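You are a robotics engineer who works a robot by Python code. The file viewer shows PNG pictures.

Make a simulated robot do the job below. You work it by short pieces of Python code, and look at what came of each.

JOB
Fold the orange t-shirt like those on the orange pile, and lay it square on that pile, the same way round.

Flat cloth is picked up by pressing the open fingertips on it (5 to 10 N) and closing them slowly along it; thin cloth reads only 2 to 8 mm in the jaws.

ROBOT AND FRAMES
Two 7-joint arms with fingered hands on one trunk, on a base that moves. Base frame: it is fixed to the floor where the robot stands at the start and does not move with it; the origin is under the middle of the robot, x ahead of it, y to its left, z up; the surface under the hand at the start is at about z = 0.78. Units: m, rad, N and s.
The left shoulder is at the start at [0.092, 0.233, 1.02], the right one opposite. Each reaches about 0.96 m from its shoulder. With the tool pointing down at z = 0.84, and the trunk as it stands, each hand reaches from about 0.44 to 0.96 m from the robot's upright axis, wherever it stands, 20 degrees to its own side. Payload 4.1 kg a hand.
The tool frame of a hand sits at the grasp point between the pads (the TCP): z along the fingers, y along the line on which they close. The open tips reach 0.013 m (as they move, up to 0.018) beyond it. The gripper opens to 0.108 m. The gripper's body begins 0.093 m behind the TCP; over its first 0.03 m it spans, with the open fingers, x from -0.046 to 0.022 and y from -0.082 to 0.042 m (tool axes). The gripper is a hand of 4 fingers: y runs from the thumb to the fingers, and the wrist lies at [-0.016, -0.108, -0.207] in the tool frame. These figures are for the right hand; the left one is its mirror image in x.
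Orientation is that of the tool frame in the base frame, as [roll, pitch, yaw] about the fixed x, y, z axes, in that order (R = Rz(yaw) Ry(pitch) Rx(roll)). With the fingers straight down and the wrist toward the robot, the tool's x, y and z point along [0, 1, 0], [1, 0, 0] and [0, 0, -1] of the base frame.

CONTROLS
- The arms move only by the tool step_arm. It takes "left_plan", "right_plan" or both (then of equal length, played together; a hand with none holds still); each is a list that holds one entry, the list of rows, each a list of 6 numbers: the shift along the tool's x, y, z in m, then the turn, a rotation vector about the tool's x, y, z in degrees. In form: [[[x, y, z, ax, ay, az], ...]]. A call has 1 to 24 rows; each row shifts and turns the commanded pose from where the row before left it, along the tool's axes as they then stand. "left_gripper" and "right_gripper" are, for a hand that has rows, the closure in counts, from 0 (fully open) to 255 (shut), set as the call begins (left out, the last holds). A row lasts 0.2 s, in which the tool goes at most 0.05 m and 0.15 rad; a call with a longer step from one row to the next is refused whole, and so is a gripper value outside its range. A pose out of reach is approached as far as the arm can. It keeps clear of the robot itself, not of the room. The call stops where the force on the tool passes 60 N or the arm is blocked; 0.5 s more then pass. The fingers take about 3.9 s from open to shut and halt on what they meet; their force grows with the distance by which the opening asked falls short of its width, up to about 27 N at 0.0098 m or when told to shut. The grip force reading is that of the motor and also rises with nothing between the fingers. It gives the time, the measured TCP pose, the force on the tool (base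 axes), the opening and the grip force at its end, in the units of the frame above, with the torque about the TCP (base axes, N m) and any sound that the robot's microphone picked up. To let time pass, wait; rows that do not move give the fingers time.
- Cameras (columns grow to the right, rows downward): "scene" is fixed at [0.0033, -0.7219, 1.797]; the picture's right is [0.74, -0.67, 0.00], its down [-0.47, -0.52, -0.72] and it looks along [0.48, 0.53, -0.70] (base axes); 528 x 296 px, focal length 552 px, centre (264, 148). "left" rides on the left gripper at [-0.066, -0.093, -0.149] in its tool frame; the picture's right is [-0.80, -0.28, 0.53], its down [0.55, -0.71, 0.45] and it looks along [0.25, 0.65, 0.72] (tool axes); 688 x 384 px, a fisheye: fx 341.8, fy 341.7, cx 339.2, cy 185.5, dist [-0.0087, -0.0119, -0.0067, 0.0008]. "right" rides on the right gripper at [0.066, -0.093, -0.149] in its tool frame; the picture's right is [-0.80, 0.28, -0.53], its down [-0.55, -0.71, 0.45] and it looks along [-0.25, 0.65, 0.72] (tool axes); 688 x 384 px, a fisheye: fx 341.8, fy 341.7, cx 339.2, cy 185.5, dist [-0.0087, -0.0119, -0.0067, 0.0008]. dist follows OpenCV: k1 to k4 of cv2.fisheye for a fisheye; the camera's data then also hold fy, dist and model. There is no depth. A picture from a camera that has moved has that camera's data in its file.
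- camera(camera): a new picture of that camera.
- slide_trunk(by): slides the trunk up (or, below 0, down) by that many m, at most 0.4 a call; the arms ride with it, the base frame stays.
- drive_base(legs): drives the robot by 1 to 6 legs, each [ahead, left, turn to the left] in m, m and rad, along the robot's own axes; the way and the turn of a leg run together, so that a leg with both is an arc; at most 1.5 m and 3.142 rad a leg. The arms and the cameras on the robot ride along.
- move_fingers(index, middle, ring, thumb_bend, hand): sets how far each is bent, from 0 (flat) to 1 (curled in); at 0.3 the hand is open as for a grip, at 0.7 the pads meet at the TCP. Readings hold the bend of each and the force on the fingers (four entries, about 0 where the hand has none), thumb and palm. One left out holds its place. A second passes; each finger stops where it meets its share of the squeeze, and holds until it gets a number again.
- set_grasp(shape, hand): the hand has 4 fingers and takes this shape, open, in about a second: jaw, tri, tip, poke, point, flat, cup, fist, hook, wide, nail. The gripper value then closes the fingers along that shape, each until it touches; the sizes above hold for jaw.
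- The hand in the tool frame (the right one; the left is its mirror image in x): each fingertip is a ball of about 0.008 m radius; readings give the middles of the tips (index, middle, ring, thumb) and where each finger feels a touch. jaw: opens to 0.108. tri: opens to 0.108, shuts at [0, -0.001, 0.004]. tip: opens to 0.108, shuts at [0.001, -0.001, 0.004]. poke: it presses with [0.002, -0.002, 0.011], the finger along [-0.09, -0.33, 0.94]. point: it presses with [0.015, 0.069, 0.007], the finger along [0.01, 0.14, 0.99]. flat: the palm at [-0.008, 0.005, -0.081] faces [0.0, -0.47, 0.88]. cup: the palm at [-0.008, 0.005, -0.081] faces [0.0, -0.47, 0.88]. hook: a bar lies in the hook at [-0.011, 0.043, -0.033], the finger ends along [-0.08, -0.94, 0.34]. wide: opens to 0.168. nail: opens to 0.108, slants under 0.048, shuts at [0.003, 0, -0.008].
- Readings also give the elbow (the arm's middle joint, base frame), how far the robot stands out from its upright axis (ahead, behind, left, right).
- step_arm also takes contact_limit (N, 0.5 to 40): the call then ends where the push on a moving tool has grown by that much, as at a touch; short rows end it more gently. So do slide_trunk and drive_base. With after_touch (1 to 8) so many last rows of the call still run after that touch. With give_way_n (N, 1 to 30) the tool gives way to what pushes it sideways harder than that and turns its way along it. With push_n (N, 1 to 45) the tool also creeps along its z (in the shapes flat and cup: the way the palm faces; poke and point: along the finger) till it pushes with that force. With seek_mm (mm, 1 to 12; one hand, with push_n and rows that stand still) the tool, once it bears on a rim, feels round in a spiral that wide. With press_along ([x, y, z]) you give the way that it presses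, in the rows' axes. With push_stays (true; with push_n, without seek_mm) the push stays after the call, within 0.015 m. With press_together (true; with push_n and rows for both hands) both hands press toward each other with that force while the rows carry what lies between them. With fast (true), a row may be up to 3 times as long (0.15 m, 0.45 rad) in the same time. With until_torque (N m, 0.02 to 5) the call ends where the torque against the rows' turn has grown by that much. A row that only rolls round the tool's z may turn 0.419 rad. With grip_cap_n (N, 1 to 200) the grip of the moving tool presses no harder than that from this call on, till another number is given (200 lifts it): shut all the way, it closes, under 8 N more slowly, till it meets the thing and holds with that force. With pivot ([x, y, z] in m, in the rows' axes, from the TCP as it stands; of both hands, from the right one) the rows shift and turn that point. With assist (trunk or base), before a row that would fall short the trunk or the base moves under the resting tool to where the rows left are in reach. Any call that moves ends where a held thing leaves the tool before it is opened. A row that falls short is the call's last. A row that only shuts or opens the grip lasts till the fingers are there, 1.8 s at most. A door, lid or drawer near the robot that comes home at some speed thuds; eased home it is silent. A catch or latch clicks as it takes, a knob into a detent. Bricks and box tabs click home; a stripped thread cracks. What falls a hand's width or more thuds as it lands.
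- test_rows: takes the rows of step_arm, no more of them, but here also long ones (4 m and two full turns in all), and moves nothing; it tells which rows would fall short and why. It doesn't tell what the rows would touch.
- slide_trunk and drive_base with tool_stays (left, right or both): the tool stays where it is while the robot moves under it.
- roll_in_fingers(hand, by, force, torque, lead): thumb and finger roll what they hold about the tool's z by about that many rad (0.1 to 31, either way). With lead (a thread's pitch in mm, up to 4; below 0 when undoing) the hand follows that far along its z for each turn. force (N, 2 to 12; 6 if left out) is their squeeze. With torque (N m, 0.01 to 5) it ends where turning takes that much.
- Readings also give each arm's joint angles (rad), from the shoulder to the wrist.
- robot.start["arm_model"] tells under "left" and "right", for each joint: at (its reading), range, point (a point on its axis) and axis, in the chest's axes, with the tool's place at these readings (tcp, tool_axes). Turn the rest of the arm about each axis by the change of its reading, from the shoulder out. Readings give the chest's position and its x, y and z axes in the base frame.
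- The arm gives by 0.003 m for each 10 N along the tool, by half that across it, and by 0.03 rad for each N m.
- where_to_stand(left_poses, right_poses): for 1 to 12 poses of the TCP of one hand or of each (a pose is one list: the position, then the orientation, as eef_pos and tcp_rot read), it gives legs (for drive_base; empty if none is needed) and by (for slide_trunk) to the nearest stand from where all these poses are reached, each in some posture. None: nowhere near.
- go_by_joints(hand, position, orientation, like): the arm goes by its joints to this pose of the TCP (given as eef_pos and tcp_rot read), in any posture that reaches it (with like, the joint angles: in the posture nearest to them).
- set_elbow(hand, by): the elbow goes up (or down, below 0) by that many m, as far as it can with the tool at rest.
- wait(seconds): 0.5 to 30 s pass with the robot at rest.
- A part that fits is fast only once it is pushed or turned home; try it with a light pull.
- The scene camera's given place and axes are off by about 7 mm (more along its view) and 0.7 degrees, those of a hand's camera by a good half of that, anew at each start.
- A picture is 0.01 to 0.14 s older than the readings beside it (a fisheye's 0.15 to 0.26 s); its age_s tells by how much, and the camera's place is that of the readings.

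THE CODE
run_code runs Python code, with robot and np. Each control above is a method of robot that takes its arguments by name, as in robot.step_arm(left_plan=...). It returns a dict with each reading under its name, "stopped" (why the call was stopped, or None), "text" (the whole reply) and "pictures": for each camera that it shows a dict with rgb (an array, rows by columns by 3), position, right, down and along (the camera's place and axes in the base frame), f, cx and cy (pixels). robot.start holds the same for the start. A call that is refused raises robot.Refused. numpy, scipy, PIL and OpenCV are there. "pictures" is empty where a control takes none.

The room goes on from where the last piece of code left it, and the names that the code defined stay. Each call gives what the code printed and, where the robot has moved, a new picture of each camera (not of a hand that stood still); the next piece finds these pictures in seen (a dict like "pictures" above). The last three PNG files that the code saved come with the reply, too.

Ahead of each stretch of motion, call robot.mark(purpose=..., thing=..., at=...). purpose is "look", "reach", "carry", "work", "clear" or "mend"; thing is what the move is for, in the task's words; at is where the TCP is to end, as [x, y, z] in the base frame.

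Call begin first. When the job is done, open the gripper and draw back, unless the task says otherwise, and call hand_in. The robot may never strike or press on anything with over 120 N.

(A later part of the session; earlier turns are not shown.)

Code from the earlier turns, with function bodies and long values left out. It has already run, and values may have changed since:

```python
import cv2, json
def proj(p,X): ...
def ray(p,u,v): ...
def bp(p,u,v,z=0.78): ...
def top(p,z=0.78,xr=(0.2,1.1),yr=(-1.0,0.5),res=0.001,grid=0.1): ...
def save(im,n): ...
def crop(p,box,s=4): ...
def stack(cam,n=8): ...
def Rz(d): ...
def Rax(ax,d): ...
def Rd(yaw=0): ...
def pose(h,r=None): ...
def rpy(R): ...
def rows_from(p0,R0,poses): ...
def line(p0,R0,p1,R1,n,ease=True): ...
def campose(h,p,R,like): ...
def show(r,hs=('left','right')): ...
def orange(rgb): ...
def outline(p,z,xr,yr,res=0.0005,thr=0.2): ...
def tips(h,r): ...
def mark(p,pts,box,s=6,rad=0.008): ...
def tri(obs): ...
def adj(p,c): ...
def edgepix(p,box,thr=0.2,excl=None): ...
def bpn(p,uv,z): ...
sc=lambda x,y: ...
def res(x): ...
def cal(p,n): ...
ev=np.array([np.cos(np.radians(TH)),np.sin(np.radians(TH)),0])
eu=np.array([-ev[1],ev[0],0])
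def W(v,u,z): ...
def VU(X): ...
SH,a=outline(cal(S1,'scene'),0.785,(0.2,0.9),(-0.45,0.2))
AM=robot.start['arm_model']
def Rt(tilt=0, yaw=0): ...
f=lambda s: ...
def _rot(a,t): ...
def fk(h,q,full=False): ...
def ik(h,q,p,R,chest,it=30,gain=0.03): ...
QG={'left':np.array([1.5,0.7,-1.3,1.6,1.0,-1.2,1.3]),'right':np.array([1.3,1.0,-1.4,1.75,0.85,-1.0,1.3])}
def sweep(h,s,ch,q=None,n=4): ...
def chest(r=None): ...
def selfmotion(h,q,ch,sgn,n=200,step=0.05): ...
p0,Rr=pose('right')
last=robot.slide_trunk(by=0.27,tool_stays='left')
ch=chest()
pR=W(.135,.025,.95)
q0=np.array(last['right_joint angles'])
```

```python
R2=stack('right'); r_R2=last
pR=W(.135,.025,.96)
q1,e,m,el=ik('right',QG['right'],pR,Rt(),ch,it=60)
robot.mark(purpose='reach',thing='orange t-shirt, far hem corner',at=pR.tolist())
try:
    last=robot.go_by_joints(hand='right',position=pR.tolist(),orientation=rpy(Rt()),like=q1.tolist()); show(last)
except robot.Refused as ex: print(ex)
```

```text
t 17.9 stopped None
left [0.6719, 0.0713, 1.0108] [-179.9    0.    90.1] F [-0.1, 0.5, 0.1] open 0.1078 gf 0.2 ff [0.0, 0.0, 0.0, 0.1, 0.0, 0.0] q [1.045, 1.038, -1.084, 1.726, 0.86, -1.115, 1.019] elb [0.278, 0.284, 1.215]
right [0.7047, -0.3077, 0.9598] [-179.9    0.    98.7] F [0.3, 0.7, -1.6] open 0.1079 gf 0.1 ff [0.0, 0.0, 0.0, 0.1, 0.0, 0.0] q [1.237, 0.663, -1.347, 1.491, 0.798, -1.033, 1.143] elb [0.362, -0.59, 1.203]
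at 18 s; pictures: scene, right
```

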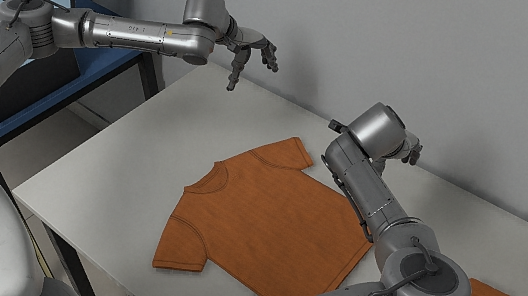

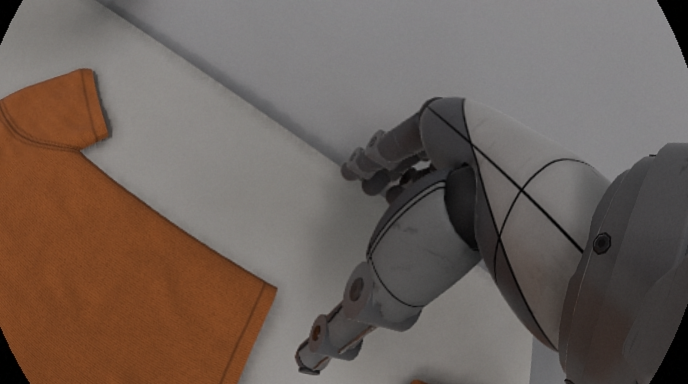

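```python
R3=stack('right'); r_R3=last
def move(goals,n=None,grip=None,**kw):
    # goals: hand -> list of poses (dense) or a single pose
    args={}
    for h,g in goals.items():
        p0,R0_=pose(h)
        ps=g if isinstance(g,list) else line(p0,R0_,g[0],g[1],n)
        args[h+'_plan']=[rows_from(p0,R0_,ps)]
        if grip and h in grip: args[h+'_gripper']=grip[h]
    return args|kw
def go(*a,**k):
    global last
    last=robot.step_arm(**move(*a,**k)); show(last); return last
gL=W(.214,.33,.825); gR=W(.133,.024,.825)
robot.mark(purpose='reach',thing='orange t-shirt, far sleeve and far hem corner',at=gL.tolist())
go({'left':(gL,Rt()),'right':(gR,Rt())},12,grip={'left':145,'right':160})
print(last['left_fingertips'],last['right_fingertips'])
L4=stack('left'); R4=stack('right'); r_4=last
save(np.vstack([crop(L4,(150,60,600,384),2),crop(R4,(100,60,550,384),2)]),'a.png')
def topvu(p,z=0.785,vr=(-0.3,0.3),ur=(-0.1,0.5),res=0.0006,grid=0.05,pts=(),lines=()):
    vs=np.arange(vr[1],vr[0],-res); us=np.arange(ur[1],ur[0],-res); U,V=np.meshgrid(us,vs)
    X=W(0,0,z)+V[...,None]*ev+U[...,None]*eu; uv=proj(p,X).astype(np.float32)
    im=cv2.remap(np.ascontiguousarray(p['rgb']),uv[...,0],uv[...,1],cv2.INTER_CUBIC); ov=im.copy()
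    px=lambda v,u:(int(round((ur[1]-u)/res)),int(round((vr[1]-v)/res)))
    if grid:
        for v in np.arange(np.ceil(vr[0]/grid)*grid,vr[1],grid):
            r=px(v,0)[1]; cv2.line(ov,(0,r),(im.shape[1],r),(0,255,255),1); cv2.putText(im,'%.2f'%v,(2,r-2),0,0.45,(255,255,0),1)
        for u in np.arange(np.ceil(ur[0]/grid)*grid,ur[1],grid):
            c=px(0,u)[0]; cv2.line(ov,(c,0),(c,im.shape[0]),(0,255,255),1); cv2.putText(im,'%.2f'%u,(c+2,12),0,0.45,(255,255,0),1)
        im=cv2.addWeighted(im,0.8,ov,0.2,0)
    for X in pts: cv2.circle(im,px(*VU(X)),int(0.008/res),(0,255,0),1)
    for l in lines: cv2.polylines(im,[np.array([px(*a) for a in l],np.int32)],False,(255,0,255),1)
    return im
save(np.hstack([topvu(L4,vr=(0.1,0.32),ur=(0.2,0.44),res=0.0004,grid=0.02,pts=tips('left',last),lines=[VU(SH)]),topvu(R4,vr=(0.03,0.25),ur=(-0.06,0.18),res=0.0004,grid=0.02,pts=tips('right',last),lines=[VU(SH)])]),'b.png')
```

```text
t 21.4 stopped None
left [0.7372, 0.0058, 0.8264] [179.8   0.1  98.7] F [2.0, 1.0, 0.3] open 0.0472 gf 0.1 ff [0.1, 0.0, 0.0, 0.0, 0.1, 0.0] q [0.967, 0.593, -1.194, 1.141, 0.578, -0.92, 1.168] elb [0.324, 0.157, 1.107]
right [0.7031, -0.3079, 0.8248] [-180.     0.    98.7] F [1.9, -0.3, 0.2] open 0.041 gf 0.1 ff [0.1, 0.0, 0.0, 0.0, 0.0, 0.1] q [1.068, 0.52, -1.401, 1.251, 0.621, -0.845, 1.166] elb [0.346, -0.559, 1.124]
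[[-0.008, 0.0314, 0.0042], [0.0105, 0.0309, 0.0039], [0.0274, 0.0317, 0.0005], [0.0034, -0.0318, 0.0027]] [[0.0072, 0.0272, 0.0037], [-0.0095, 0.0288, 0.0044], [-0.0275, 0.0288, -0.0001], [-0.0024, -0.0275, 0.0031]]
at 21 s; pictures: scene, right, left, a.png, b.png
```

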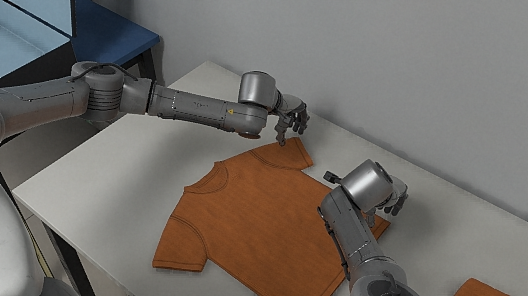

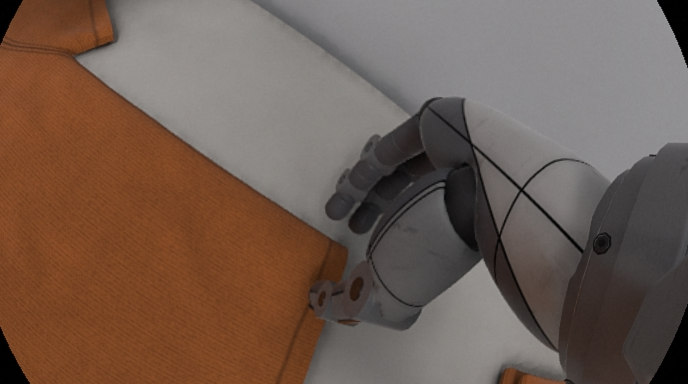

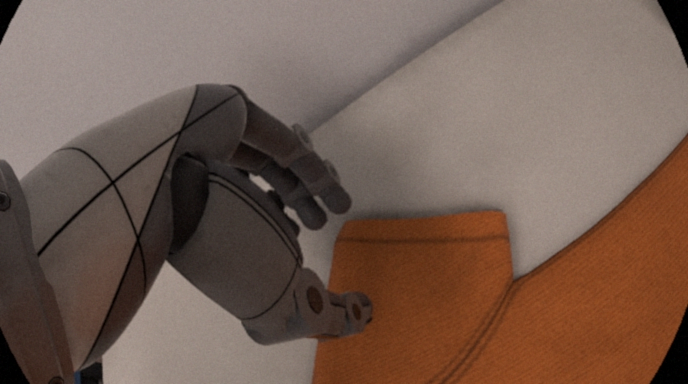

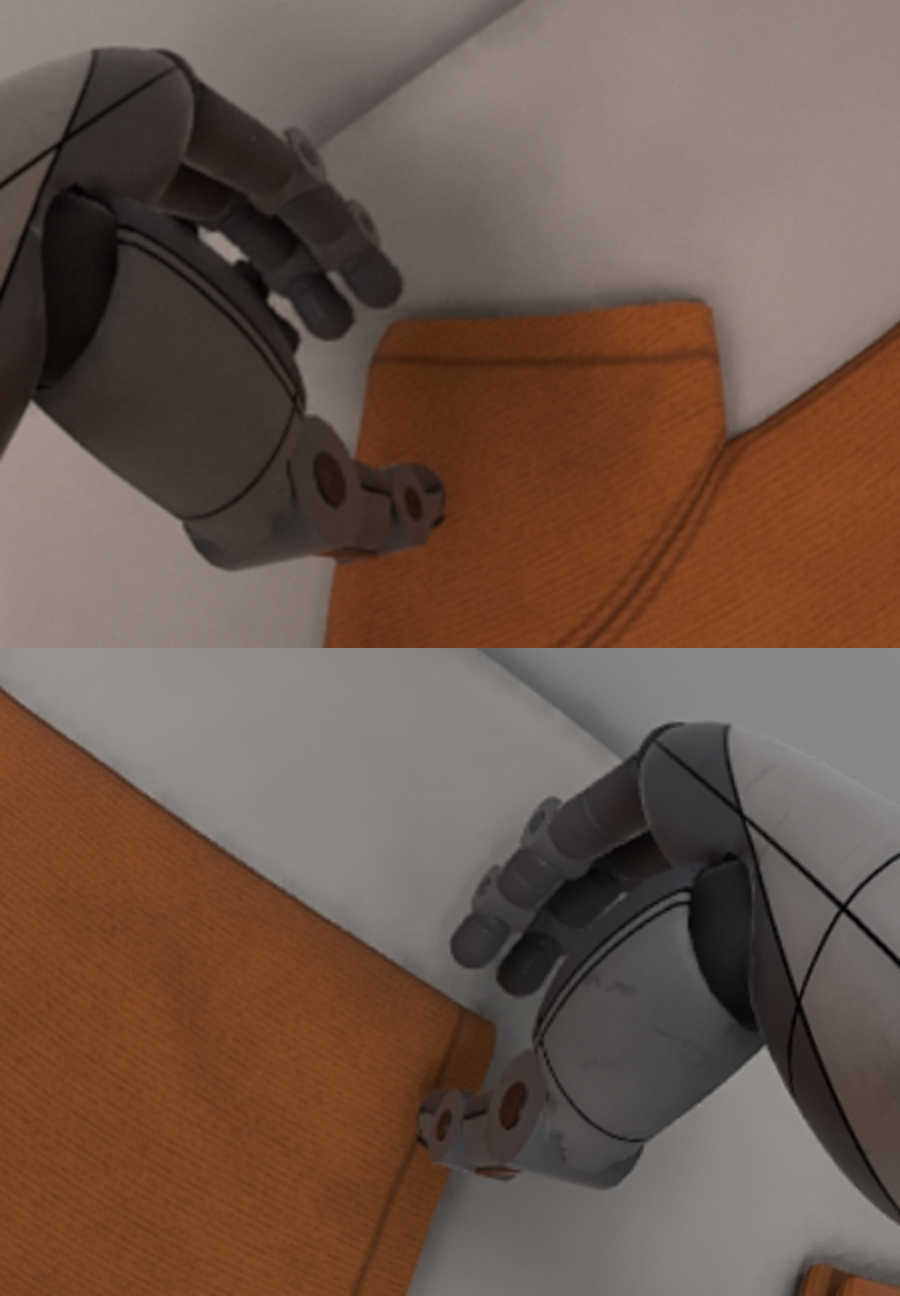

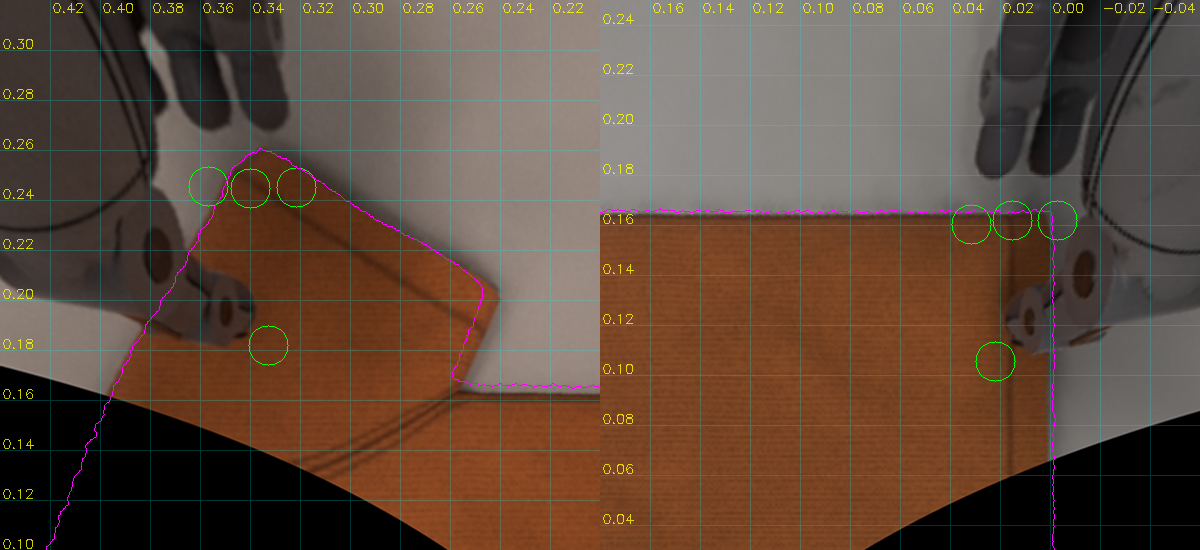

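```python
gL=W(.215,.329,.802); gR=W(.137,.025,.802)
robot.mark(purpose='reach',thing='orange t-shirt, far sleeve and far hem corner',at=gL.tolist())
go({'left':(gL,Rt()),'right':(gR,Rt())},3,grip={'left':155,'right':175})
Z=lambda n:[[[0,0,0,0,0,0]]*n]
last=robot.step_arm(left_plan=Z(5),right_plan=Z(5),push_n=7); show(last); print(last['text'])
```

```text
t 22.5 stopped None
left [0.7376, 0.0053, 0.8023] [-179.8   -0.3   98.6] F [1.4, 1.2, 0.0] open 0.043 gf 0.1 ff [0.0, 0.1, 0.0, 0.0, 0.0, 0.0] q [0.953, 0.552, -1.203, 1.063, 0.569, -0.878, 1.154] elb [0.323, 0.143, 1.096]
right [0.7071, -0.3068, 0.8023] [-179.9    0.    98.7] F [0.3, -0.7, 0.2] open 0.0353 gf 0.0 ff [0.0, 0.0, 0.0, 0.1, 0.0, 0.1] q [1.049, 0.478, -1.407, 1.169, 0.611, -0.799, 1.15] elb [0.344, -0.546, 1.112]
t 24.0 stopped None
left [0.7375, 0.0058, 0.7945] [180.   -0.3  98.7] F [0.9, 1.3, 4.0] open 0.043 gf 0.1 ff [0.0, 0.1, 0.0, 0.1, 0.0, 0.1] q [0.946, 0.536, -1.204, 1.028, 0.56, -0.853, 1.152] elb [0.323, 0.138, 1.092]
right [0.7068, -0.3068, 0.7936] [-179.9    0.    98.2] F [0.2, -1.7, 9.2] open 0.0349 gf 0.1 ff [0.0, 0.0, 0.1, 0.1, 0.0, 0.1] q [1.038, 0.457, -1.407, 1.133, 0.604, -0.785, 1.148] elb [0.342, -0.539, 1.106]
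time_s: 24.0
left_eef_pos: [0.7375, 0.0058, 0.7945]
left_tcp_rot: [3.142, -0.005, 1.723]
left_wrist_force: [0.9, 1.3, 4.0]
left_mean force: [1.32, 1.07, 2.22]
left_torque: [-0.02, -0.22, -0.07]
left_opening: 0.043
left_gripper_force: 0.1
left_shape: jaw
left_bend: [0.55, 0.54, 0.54, 0.54]
left_finger forces: [0.0, 0.1, 0.0, 0.1, 0.0, 0.1]
left_fingertips: [[-0.0095, 0.0274, 0.0043], [0.0098, 0.0298, 0.0038], [0.0274, 0.0287, 0.0001], [0.0018, -0.0295, 0.0026]]
left_joint angles: [0.946, 0.536, -1.204, 1.028, 0.56, -0.853, 1.152]
left_elbow: [0.323, 0.138, 1.092]
right_eef_pos: [0.7068, -0.3068, 0.7936]
right_tcp_rot: [-3.14, 0.0, 1.714]
right_wrist_force: [0.2, -1.7, 9.2]
right_mean force: [0.8, -0.81, 3.47]
right_torque: [0.1, 0.31, 0.19]
right_opening: 0.0349
right_gripper_force: 0.1
right_shape: jaw
right_bend: [0.58, 0.58, 0.57, 0.57]
right_finger forces: [0.0, 0.0, 0.1, 0.1, 0.0, 0.1]
right_fingertips: [[0.0084, 0.0242, 0.0039], [-0.0098, 0.0255, 0.0044], [-0.0272, 0.0255, 0.0005], [-0.0019, -0.025, 0.0025]]
right_joint angles: [1.038, 0.457, -1.407, 1.133, 0.604, -0.785, 1.148]
right_elbow: [0.342, -0.539, 1.106]
left joints allow a turn about the tool's z of: [0.524, -0.873]
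right joints allow a turn about the tool's z of: [1.047, -0.524]
trunk travel left (down, up): [-0.775, 0.165]
robot x, y, heading: [-0.0777, -0.2197, 0.0]
stands out: [0.88, 0.29, 0.43, 0.4]
chest position: [-0.0744, -0.2189, 1.2679]
chest axes: [[1.0, 0.0002, -0.0037], [-0.0002, 1.0, -0.0002], [0.0037, 0.0002, 1.0]]
at 24 s; pictures: scene, right, left
```

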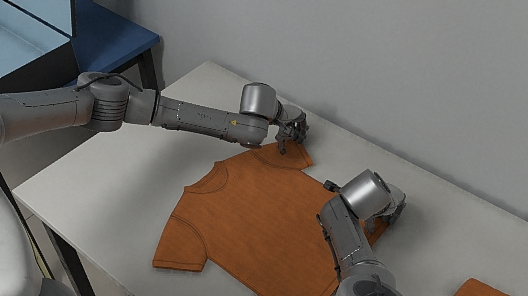

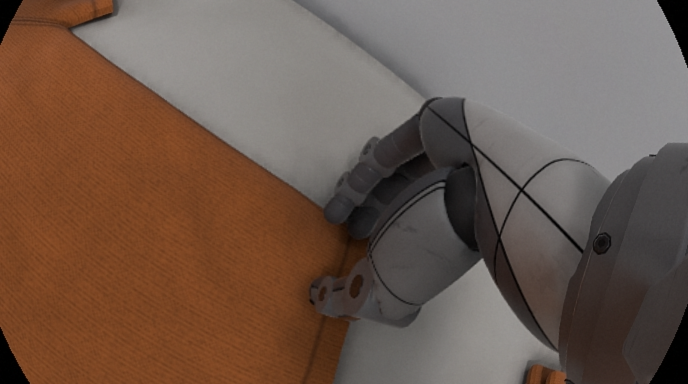

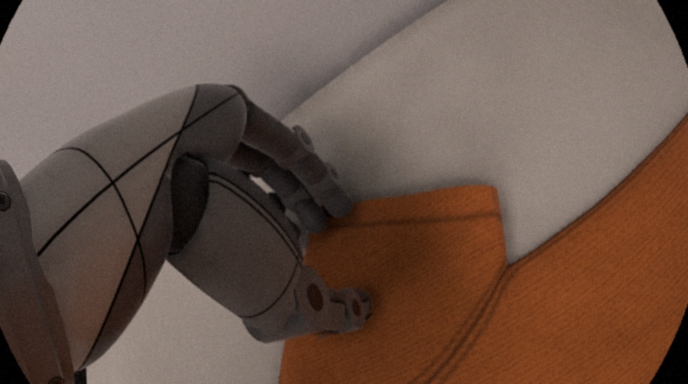

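```python
robot.mark(purpose='work',thing='orange t-shirt: pinch the far side',at=pose('left')[0].tolist())
last=robot.step_arm(left_plan=Z(3),right_plan=Z(3),push_n=7); show(last)
print(last['left_torque'],last['right_torque'])
# the hands drift toward the thumb side's rest: the thumb stays, the fingers sweep the edge in
rl=[[0,-0.0026,0,0,0,0]]*6+[[0,0,0,0,0,0]]*4
rr=[[0,-0.0026,0,0,0,0]]*5+[[0,0,0,0,0,0]]*5
last=robot.step_arm(left_plan=[rl],right_plan=[rr],left_gripper=255,right_gripper=255,push_n=7); show(last)
print(last['left_fingertips'],last['right_fingertips'])
def hands(s=3):
    L=stack('left',4); R=stack('right',4)
    save(np.hstack([crop(L,(230,130,500,384),s),crop(R,(190,130,460,384),s)]),'hands.png'); return L,R
L5,R5=hands()
```

```text
t 25.1 stopped None
left [0.7382, 0.0054, 0.7944] [179.8  -0.3  98.7] F [-0.6, 1.6, 7.5] open 0.0424 gf 0.1 ff [0.0, 0.0, 0.1, 0.1, 0.0, 0.1] q [0.948, 0.532, -1.204, 1.023, 0.559, -0.85, 1.154] elb [0.323, 0.137, 1.091]
right [0.7066, -0.3067, 0.7939] [-179.8    0.    98.2] F [0.4, -1.2, 5.7] open 0.0338 gf 0.1 ff [0.0, 0.0, 0.0, 0.0, 0.0, 0.1] q [1.04, 0.457, -1.407, 1.131, 0.607, -0.787, 1.147] elb [0.343, -0.539, 1.106]
[-0.03, -0.24, 0.0] [0.18, 0.15, 0.18]
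t 27.6 stopped None
left [0.7231, 0.0032, 0.7949] [-180.    -0.3   98.7] F [1.8, 1.0, 8.0] open 0.0 gf 18.8 ff [0.0, 0.1, 0.1, 0.0, 0.0, 0.1] q [0.92, 0.564, -1.194, 1.11, 0.525, -0.892, 1.185] elb [0.315, 0.151, 1.088]
right [0.6932, -0.3082, 0.7947] [-179.9    0.    98.2] F [0.0, -0.4, 5.6] open 0.0 gf 27.6 ff [0.1, 0.1, 0.0, 0.0, 0.0, 0.0] q [1.018, 0.487, -1.395, 1.204, 0.567, -0.819, 1.18] elb [0.337, -0.552, 1.103]
[[-0.009, 0.003, 0.0036], [0.0086, 0.0036, 0.0046], [0.0267, 0.0006, 0.0002], [-0.0008, -0.0127, 0.0039]] [[0.009, 0.0013, 0.004], [-0.008, 0.0033, 0.0055], [-0.0271, -0.0003, 0.001], [0.001, -0.0101, 0.0034]]
at 28 s; pictures: scene, right, left, hands.png
```

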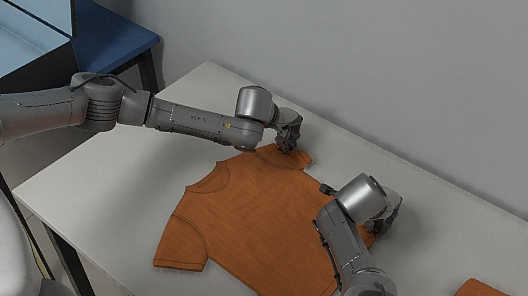

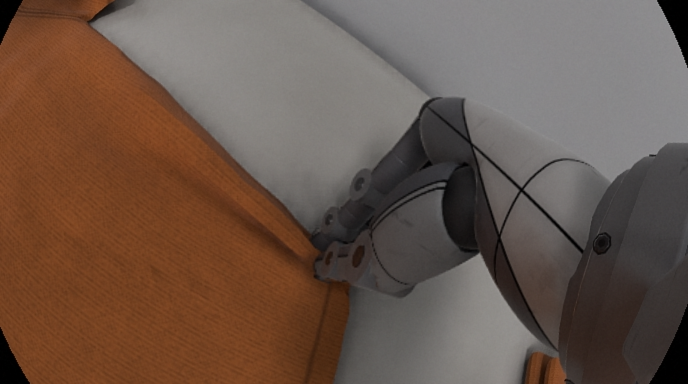

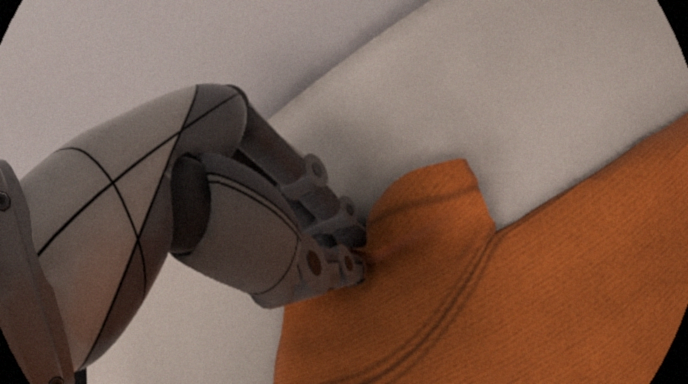

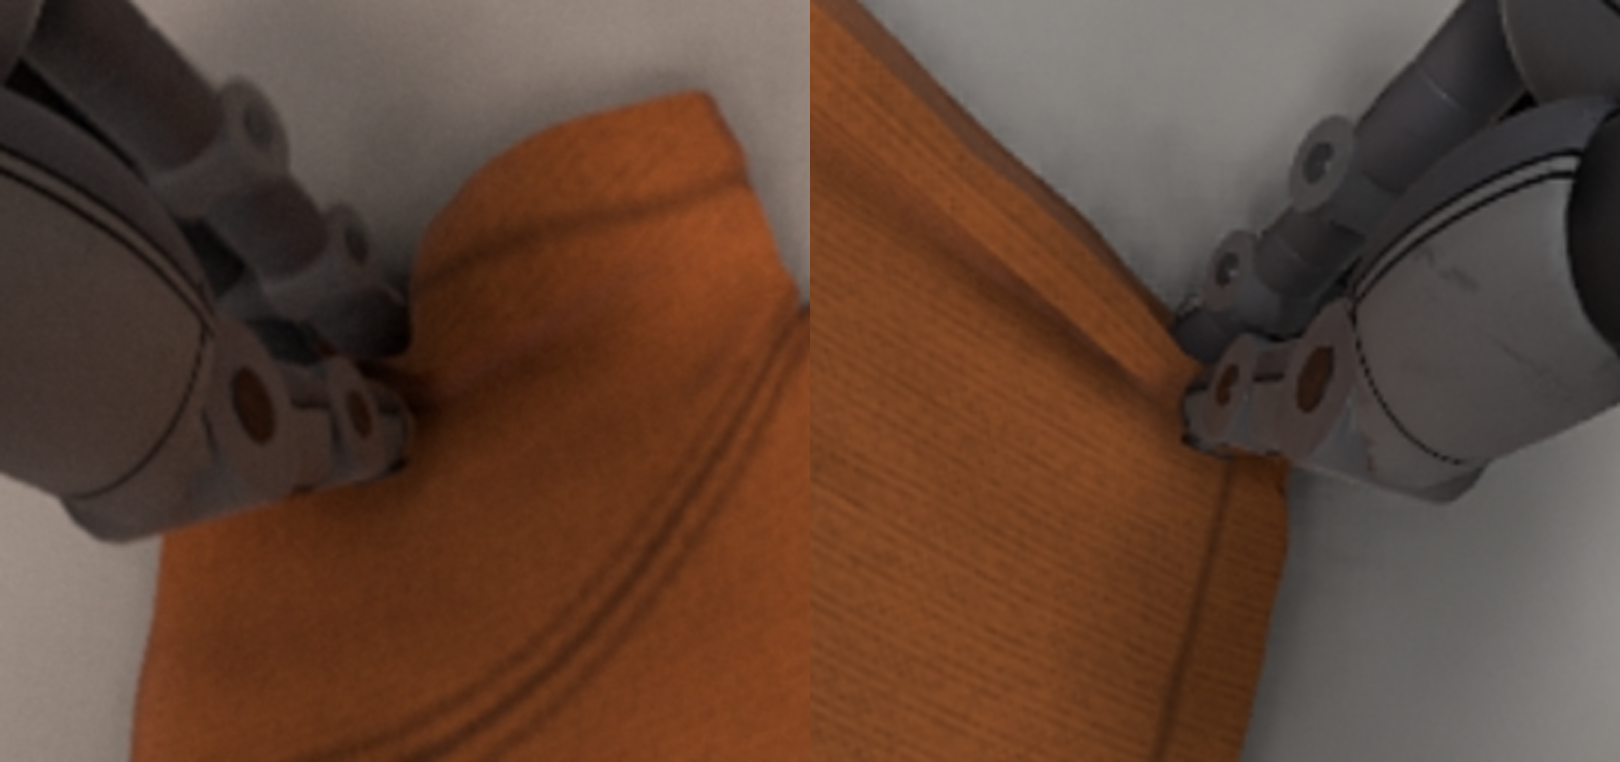

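```python
def arc(sgn,vf,L,H,u,phis,tilt,z0=0.796,z1=0.810,yaw=0):
    o=[]
    for ph in phis:
        s=ph/180; a=np.radians(ph)
        o.append((W(sgn*(vf+L*np.cos(a)),u,z0+(z1-z0)*s+H*np.sin(a)),Rt(sgn*tilt*min(1,s*1.1),yaw)))
    return o
robot.mark(purpose='work',thing='orange t-shirt: fold the far side in',at=W(-0.01,.329,.81).tolist())
ph=[6,16,28,41,54,66,76]
go({'left':arc(1,.088,.112,.082,.329,ph,35),'right':arc(1,.088,.036,.030,.025,ph,35)})
L5,R5=hands()
```

```text
t 30.2 stopped None
left [0.6386, -0.0092, 0.8766] [164.2   0.1  98.4] F [0.5, 0.5, -0.9] open 0.0 gf 27.3 ff [0.0, 0.0, 0.1, 0.1, 0.1, 0.0] q [0.719, 0.77, -1.119, 1.726, 0.047, -1.159, 1.482] elb [0.2491, 0.236, 1.072]
right [0.6672, -0.3136, 0.828] [163.7   0.1  98.5] F [2.6, -0.1, -0.7] open 0.0 gf 27.3 ff [0.0, 0.1, 0.1, 0.0, 0.0, 0.1] q [0.834, 0.595, -1.29, 1.464, 0.023, -0.86, 1.442] elb [0.291, -0.607, 1.065]
at 30 s; pictures: scene, right, left, hands.png
```

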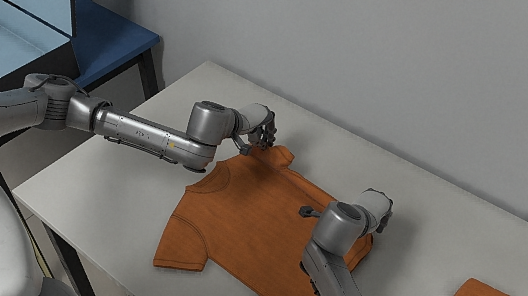

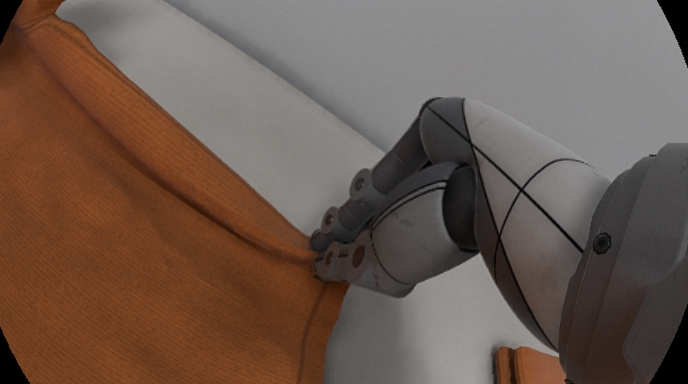

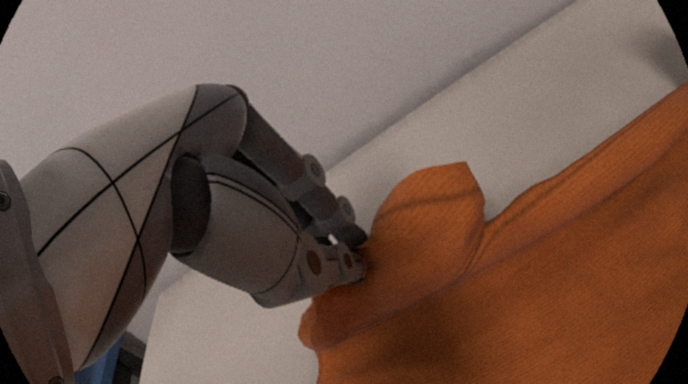

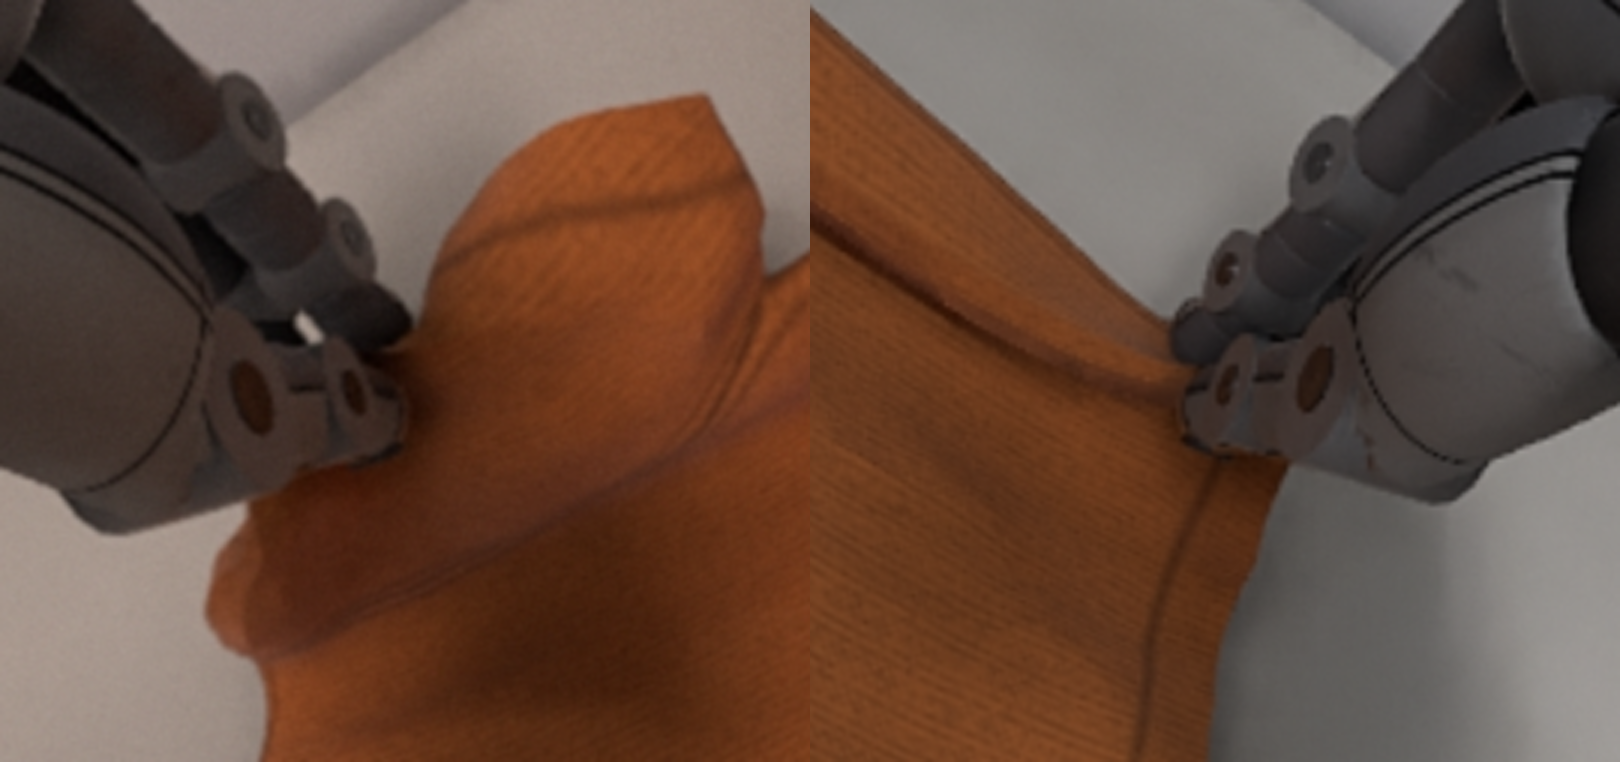

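```python
ph=[86,98,110,122,134,145]
go({'left':arc(1,.088,.112,.082,.329,ph,35),'right':arc(1,.088,.040,.034,.025,ph,35)})
L5,R5=hands()
S5=stack('scene',4); save(crop(S5,(140,110,420,296),4),'s.png')
```

```text
t 32.1 stopped None
left [0.5217, -0.0272, 0.8538] [148.7   0.   98.4] F [1.5, 0.2, 0.1] open 0.0 gf 27.1 ff [0.0, 0.0, 0.1, 0.0, 0.0, 0.0] q [0.459, 0.778, -1.223, 1.918, -0.548, -1.3, 1.721] elb [0.167, 0.255, 1.017]
right [0.626, -0.3191, 0.8271] [149.1  -0.1  98.9] F [1.2, -1.8, -0.5] open 0.0 gf 27.1 ff [0.1, 0.1, 0.1, 0.0, 0.0, 0.0] q [0.635, 0.616, -1.227, 1.527, -0.501, -0.836, 1.684] elb [0.234, -0.631, 1.018]
at 32 s; pictures: scene, right, left, hands.png, s.png
```

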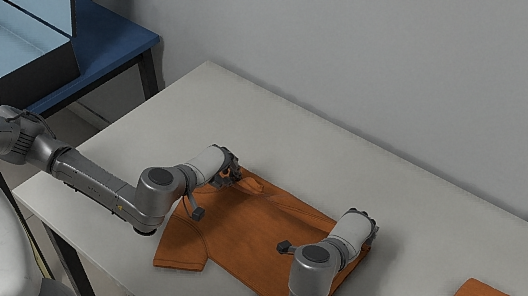

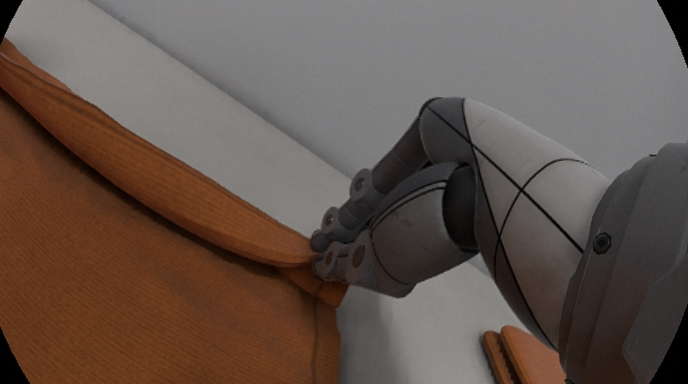

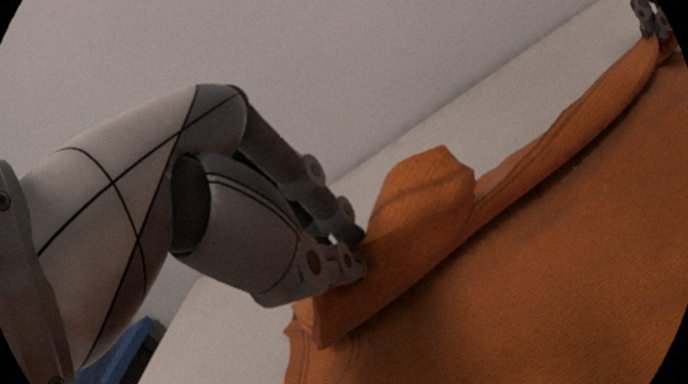

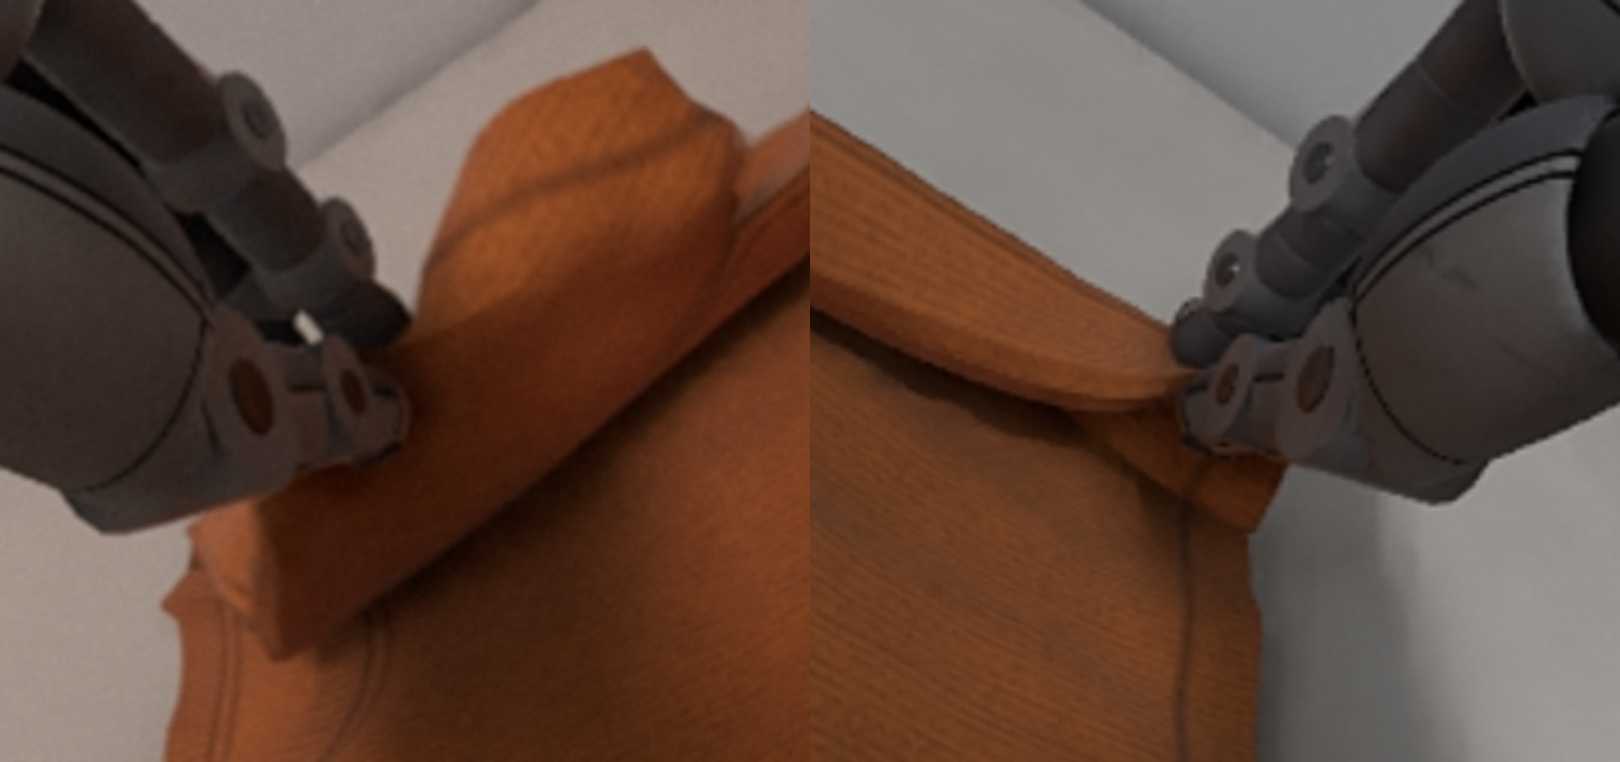

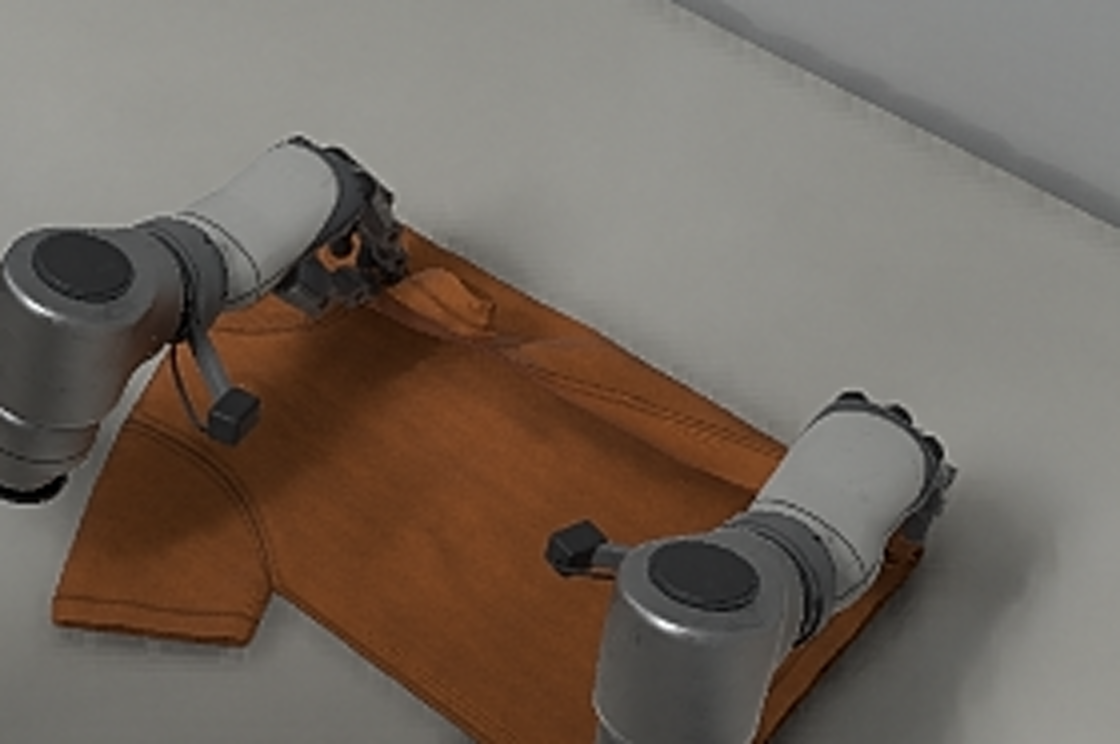

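```python
S5=stack('scene',8); L5=stack('left',8); R5=stack('right',8)
def enh(im,g=1.5):
    return np.clip(255*(im/255.)**0.75*g*0.8,0,255).astype(np.uint8)
save(enh(topvu(cal(S5,'scene'),z=0.795,vr=(-0.2,0.2),ur=(-0.08,0.5),res=0.0005,lines=[VU(SH)])),'s.png')
save(enh(crop(R5,(0,20,400,384),3)),'a.png'); save(enh(crop(L5,(250,0,688,384),3)),'b.png')
```

```text
at 32 s; pictures: s.png, a.png, b.png
```

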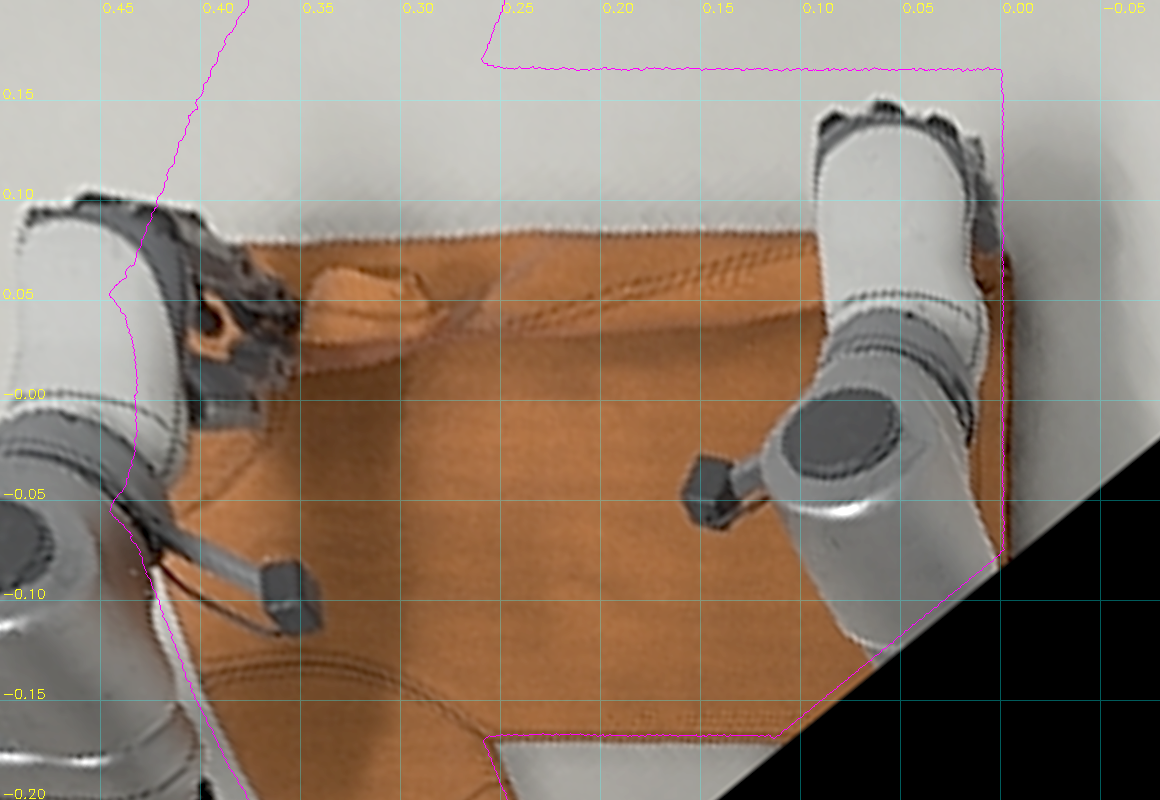

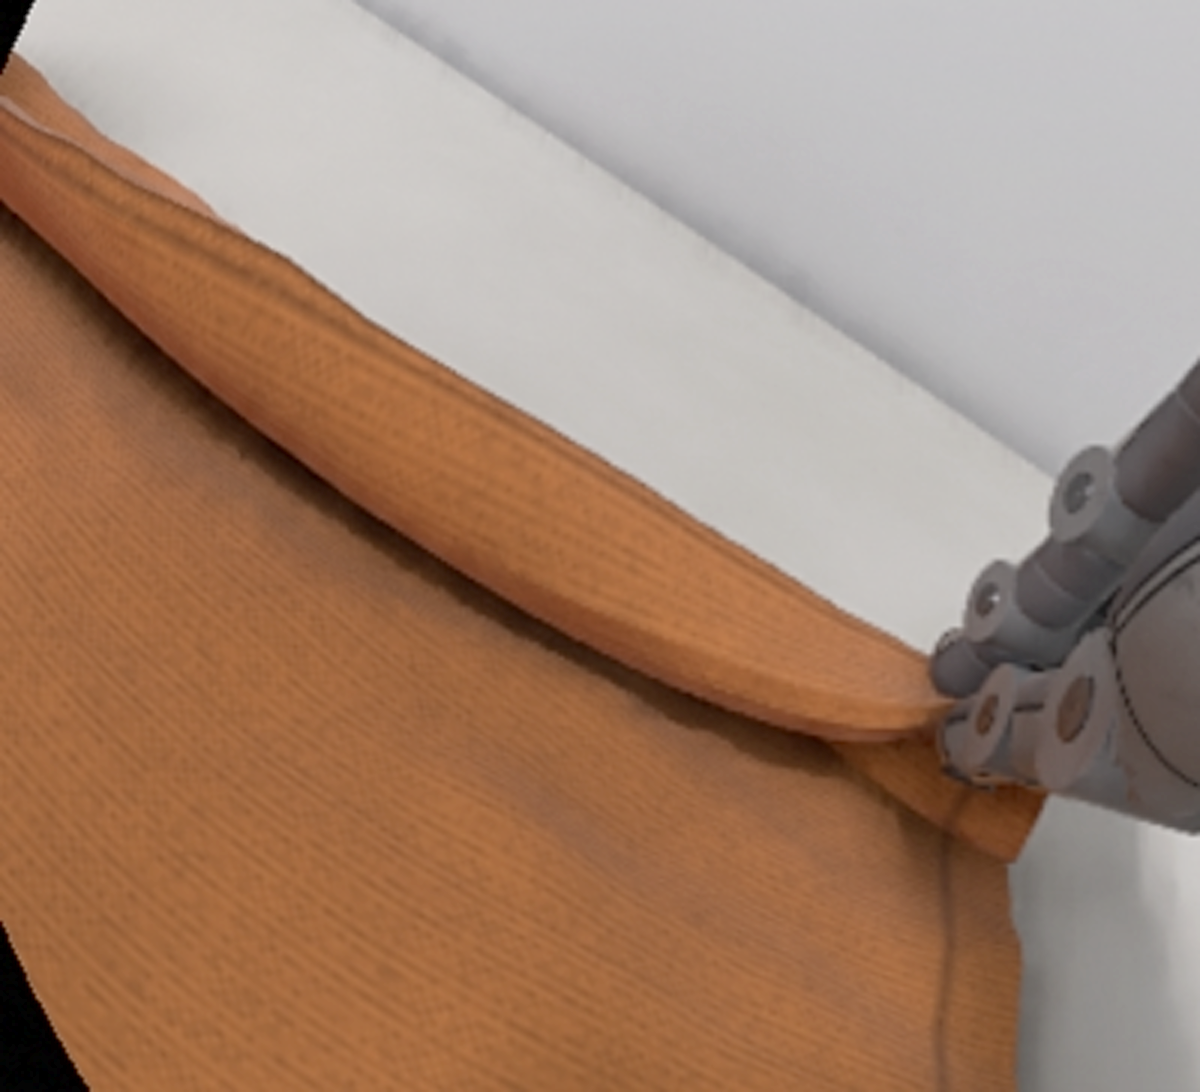

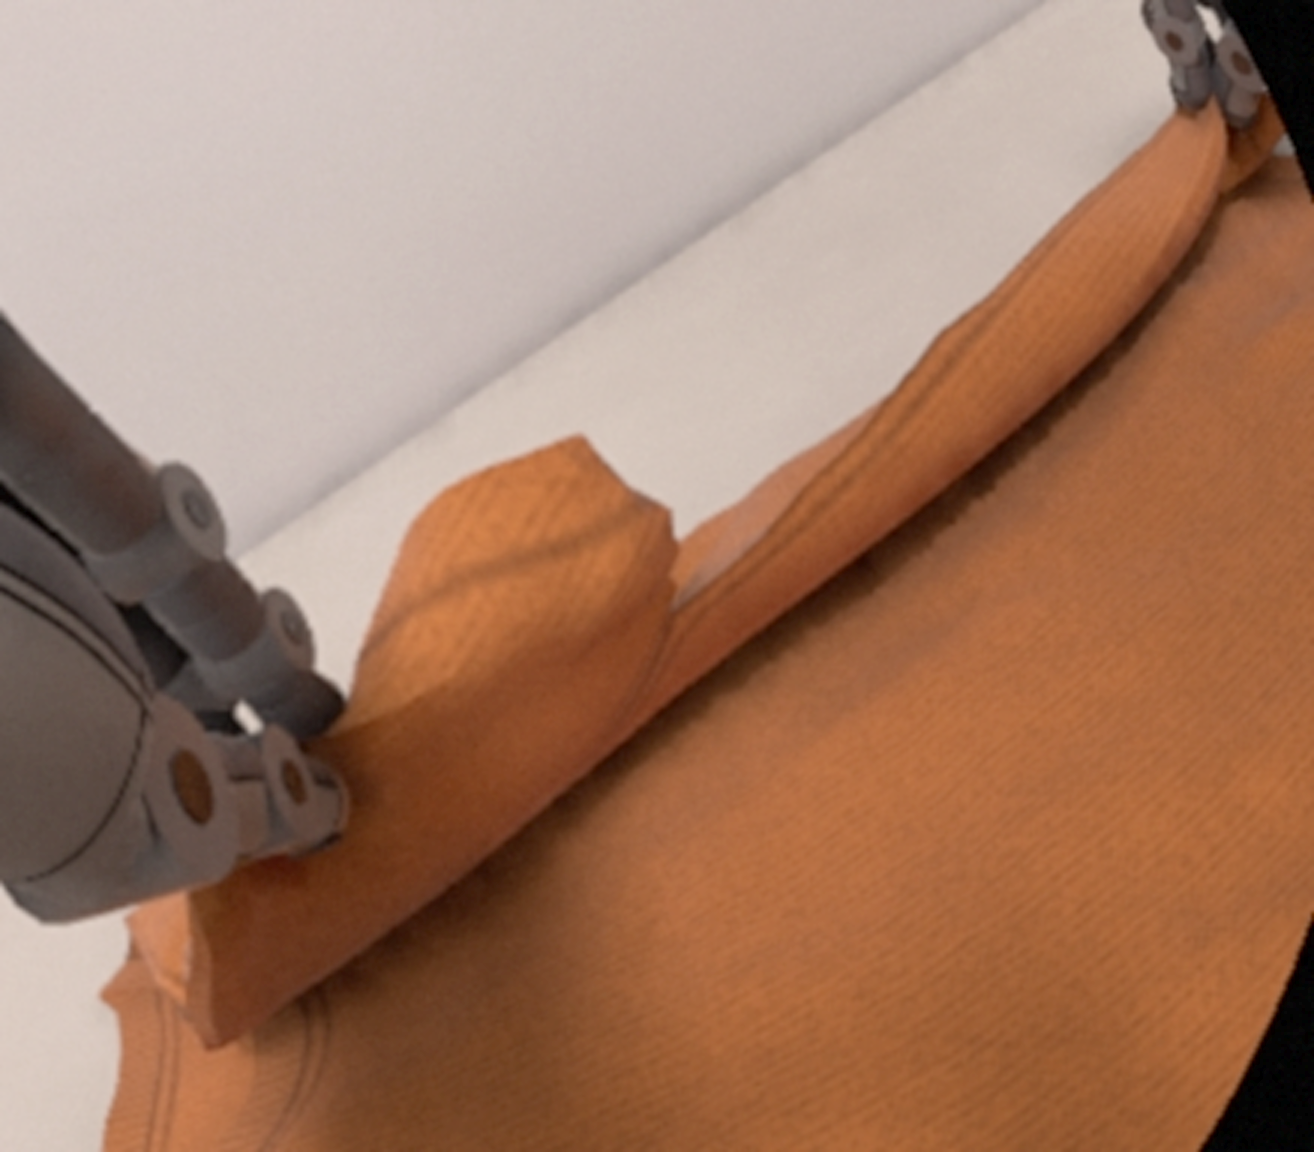

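```python
def onu(p,px,u):
    D=ray(p,*px); o=np.array(p['position']); t=(u-VU(o)[1])/(D@eu); X=o+t*D; return np.r_[VU(X),X[2]]
def vuz(X): return np.r_[VU(X),X[2]]
for nm,px in (('knee',(1015,862)),('up',(1045,800)),('base',(1010,880)),('base2',(1020,950))):
    print(nm,[np.round(onu(R5,(px[0]/3-0.5,px[1]/3+19.5),u),3).tolist() for u in (0,-0.005)])
print('seam',[np.round(onu(R5,(px[0]/3-0.5,px[1]/3+19.5),0.014),3).tolist() for px in ((965,790),(950,835),(945,900))])
for u in (0.37,0.38,0.39): print('L knee',onu(L5,(250+210/3-0.5,1048/3-0.5),u))
Sc=cal(S5,'scene')
def stv(px,z=0.795): return proj(Sc,W(0.2-px[1]*0.0005,0.5-px[0]*0.0005,z))
X,e=tri([(Sc,stv((418,275))),(L5,(250+582/3-.5,437/3-.5))]); print('cuff corner',vuz(X),e)
X,e=tri([(Sc,stv((470,325))),(L5,(250+675/3-.5,610/3-.5))]); print('armpit',vuz(X),e)
print(vuz(pose('left')[0]),vuz(pose('right')[0]))
print(np.round([vuz(t) for t in tips('left',last)],3),np.round([vuz(t) for t in tips('right',last)],3))
```

```text
knee [[0.059, 0.0, 0.791], [0.068, -0.005, 0.785]]
up [[0.069, -0.0, 0.802], [0.078, -0.005, 0.796]]
base [[0.055, -0.0, 0.789], [0.063, -0.005, 0.783]]
base2 [[0.033, -0.0, 0.792], [0.04, -0.005, 0.785]]
seam [[0.072, 0.014, 0.793], [0.061, 0.014, 0.787], [0.042, 0.014, 0.787]]
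L knee [-0.0274  0.37    0.818 ]
L knee [-0.0148  0.38    0.8072]
L knee [-0.0022  0.39    0.7963]
cuff corner [0.0143 0.2501 0.866 ] [array([0., 0.]), array([-0.1, -0. ])]
armpit [0.0214 0.2515 0.8199] [array([-0. , -0.1]), array([0.3, 0.1])]
[-0.0041  0.3291  0.8538] [0.0553 0.0249 0.8271]
[[ 0.002  0.321  0.851]
 [ 0.     0.338  0.851]
 [-0.003  0.356  0.854]
 [-0.009  0.329  0.846]] [[ 0.058  0.034  0.824]
 [ 0.06   0.018  0.825]
 [ 0.056 -0.002  0.826]
 [ 0.048  0.026  0.819]]
at 32 s; pictures: none, as the robot has not moved
```

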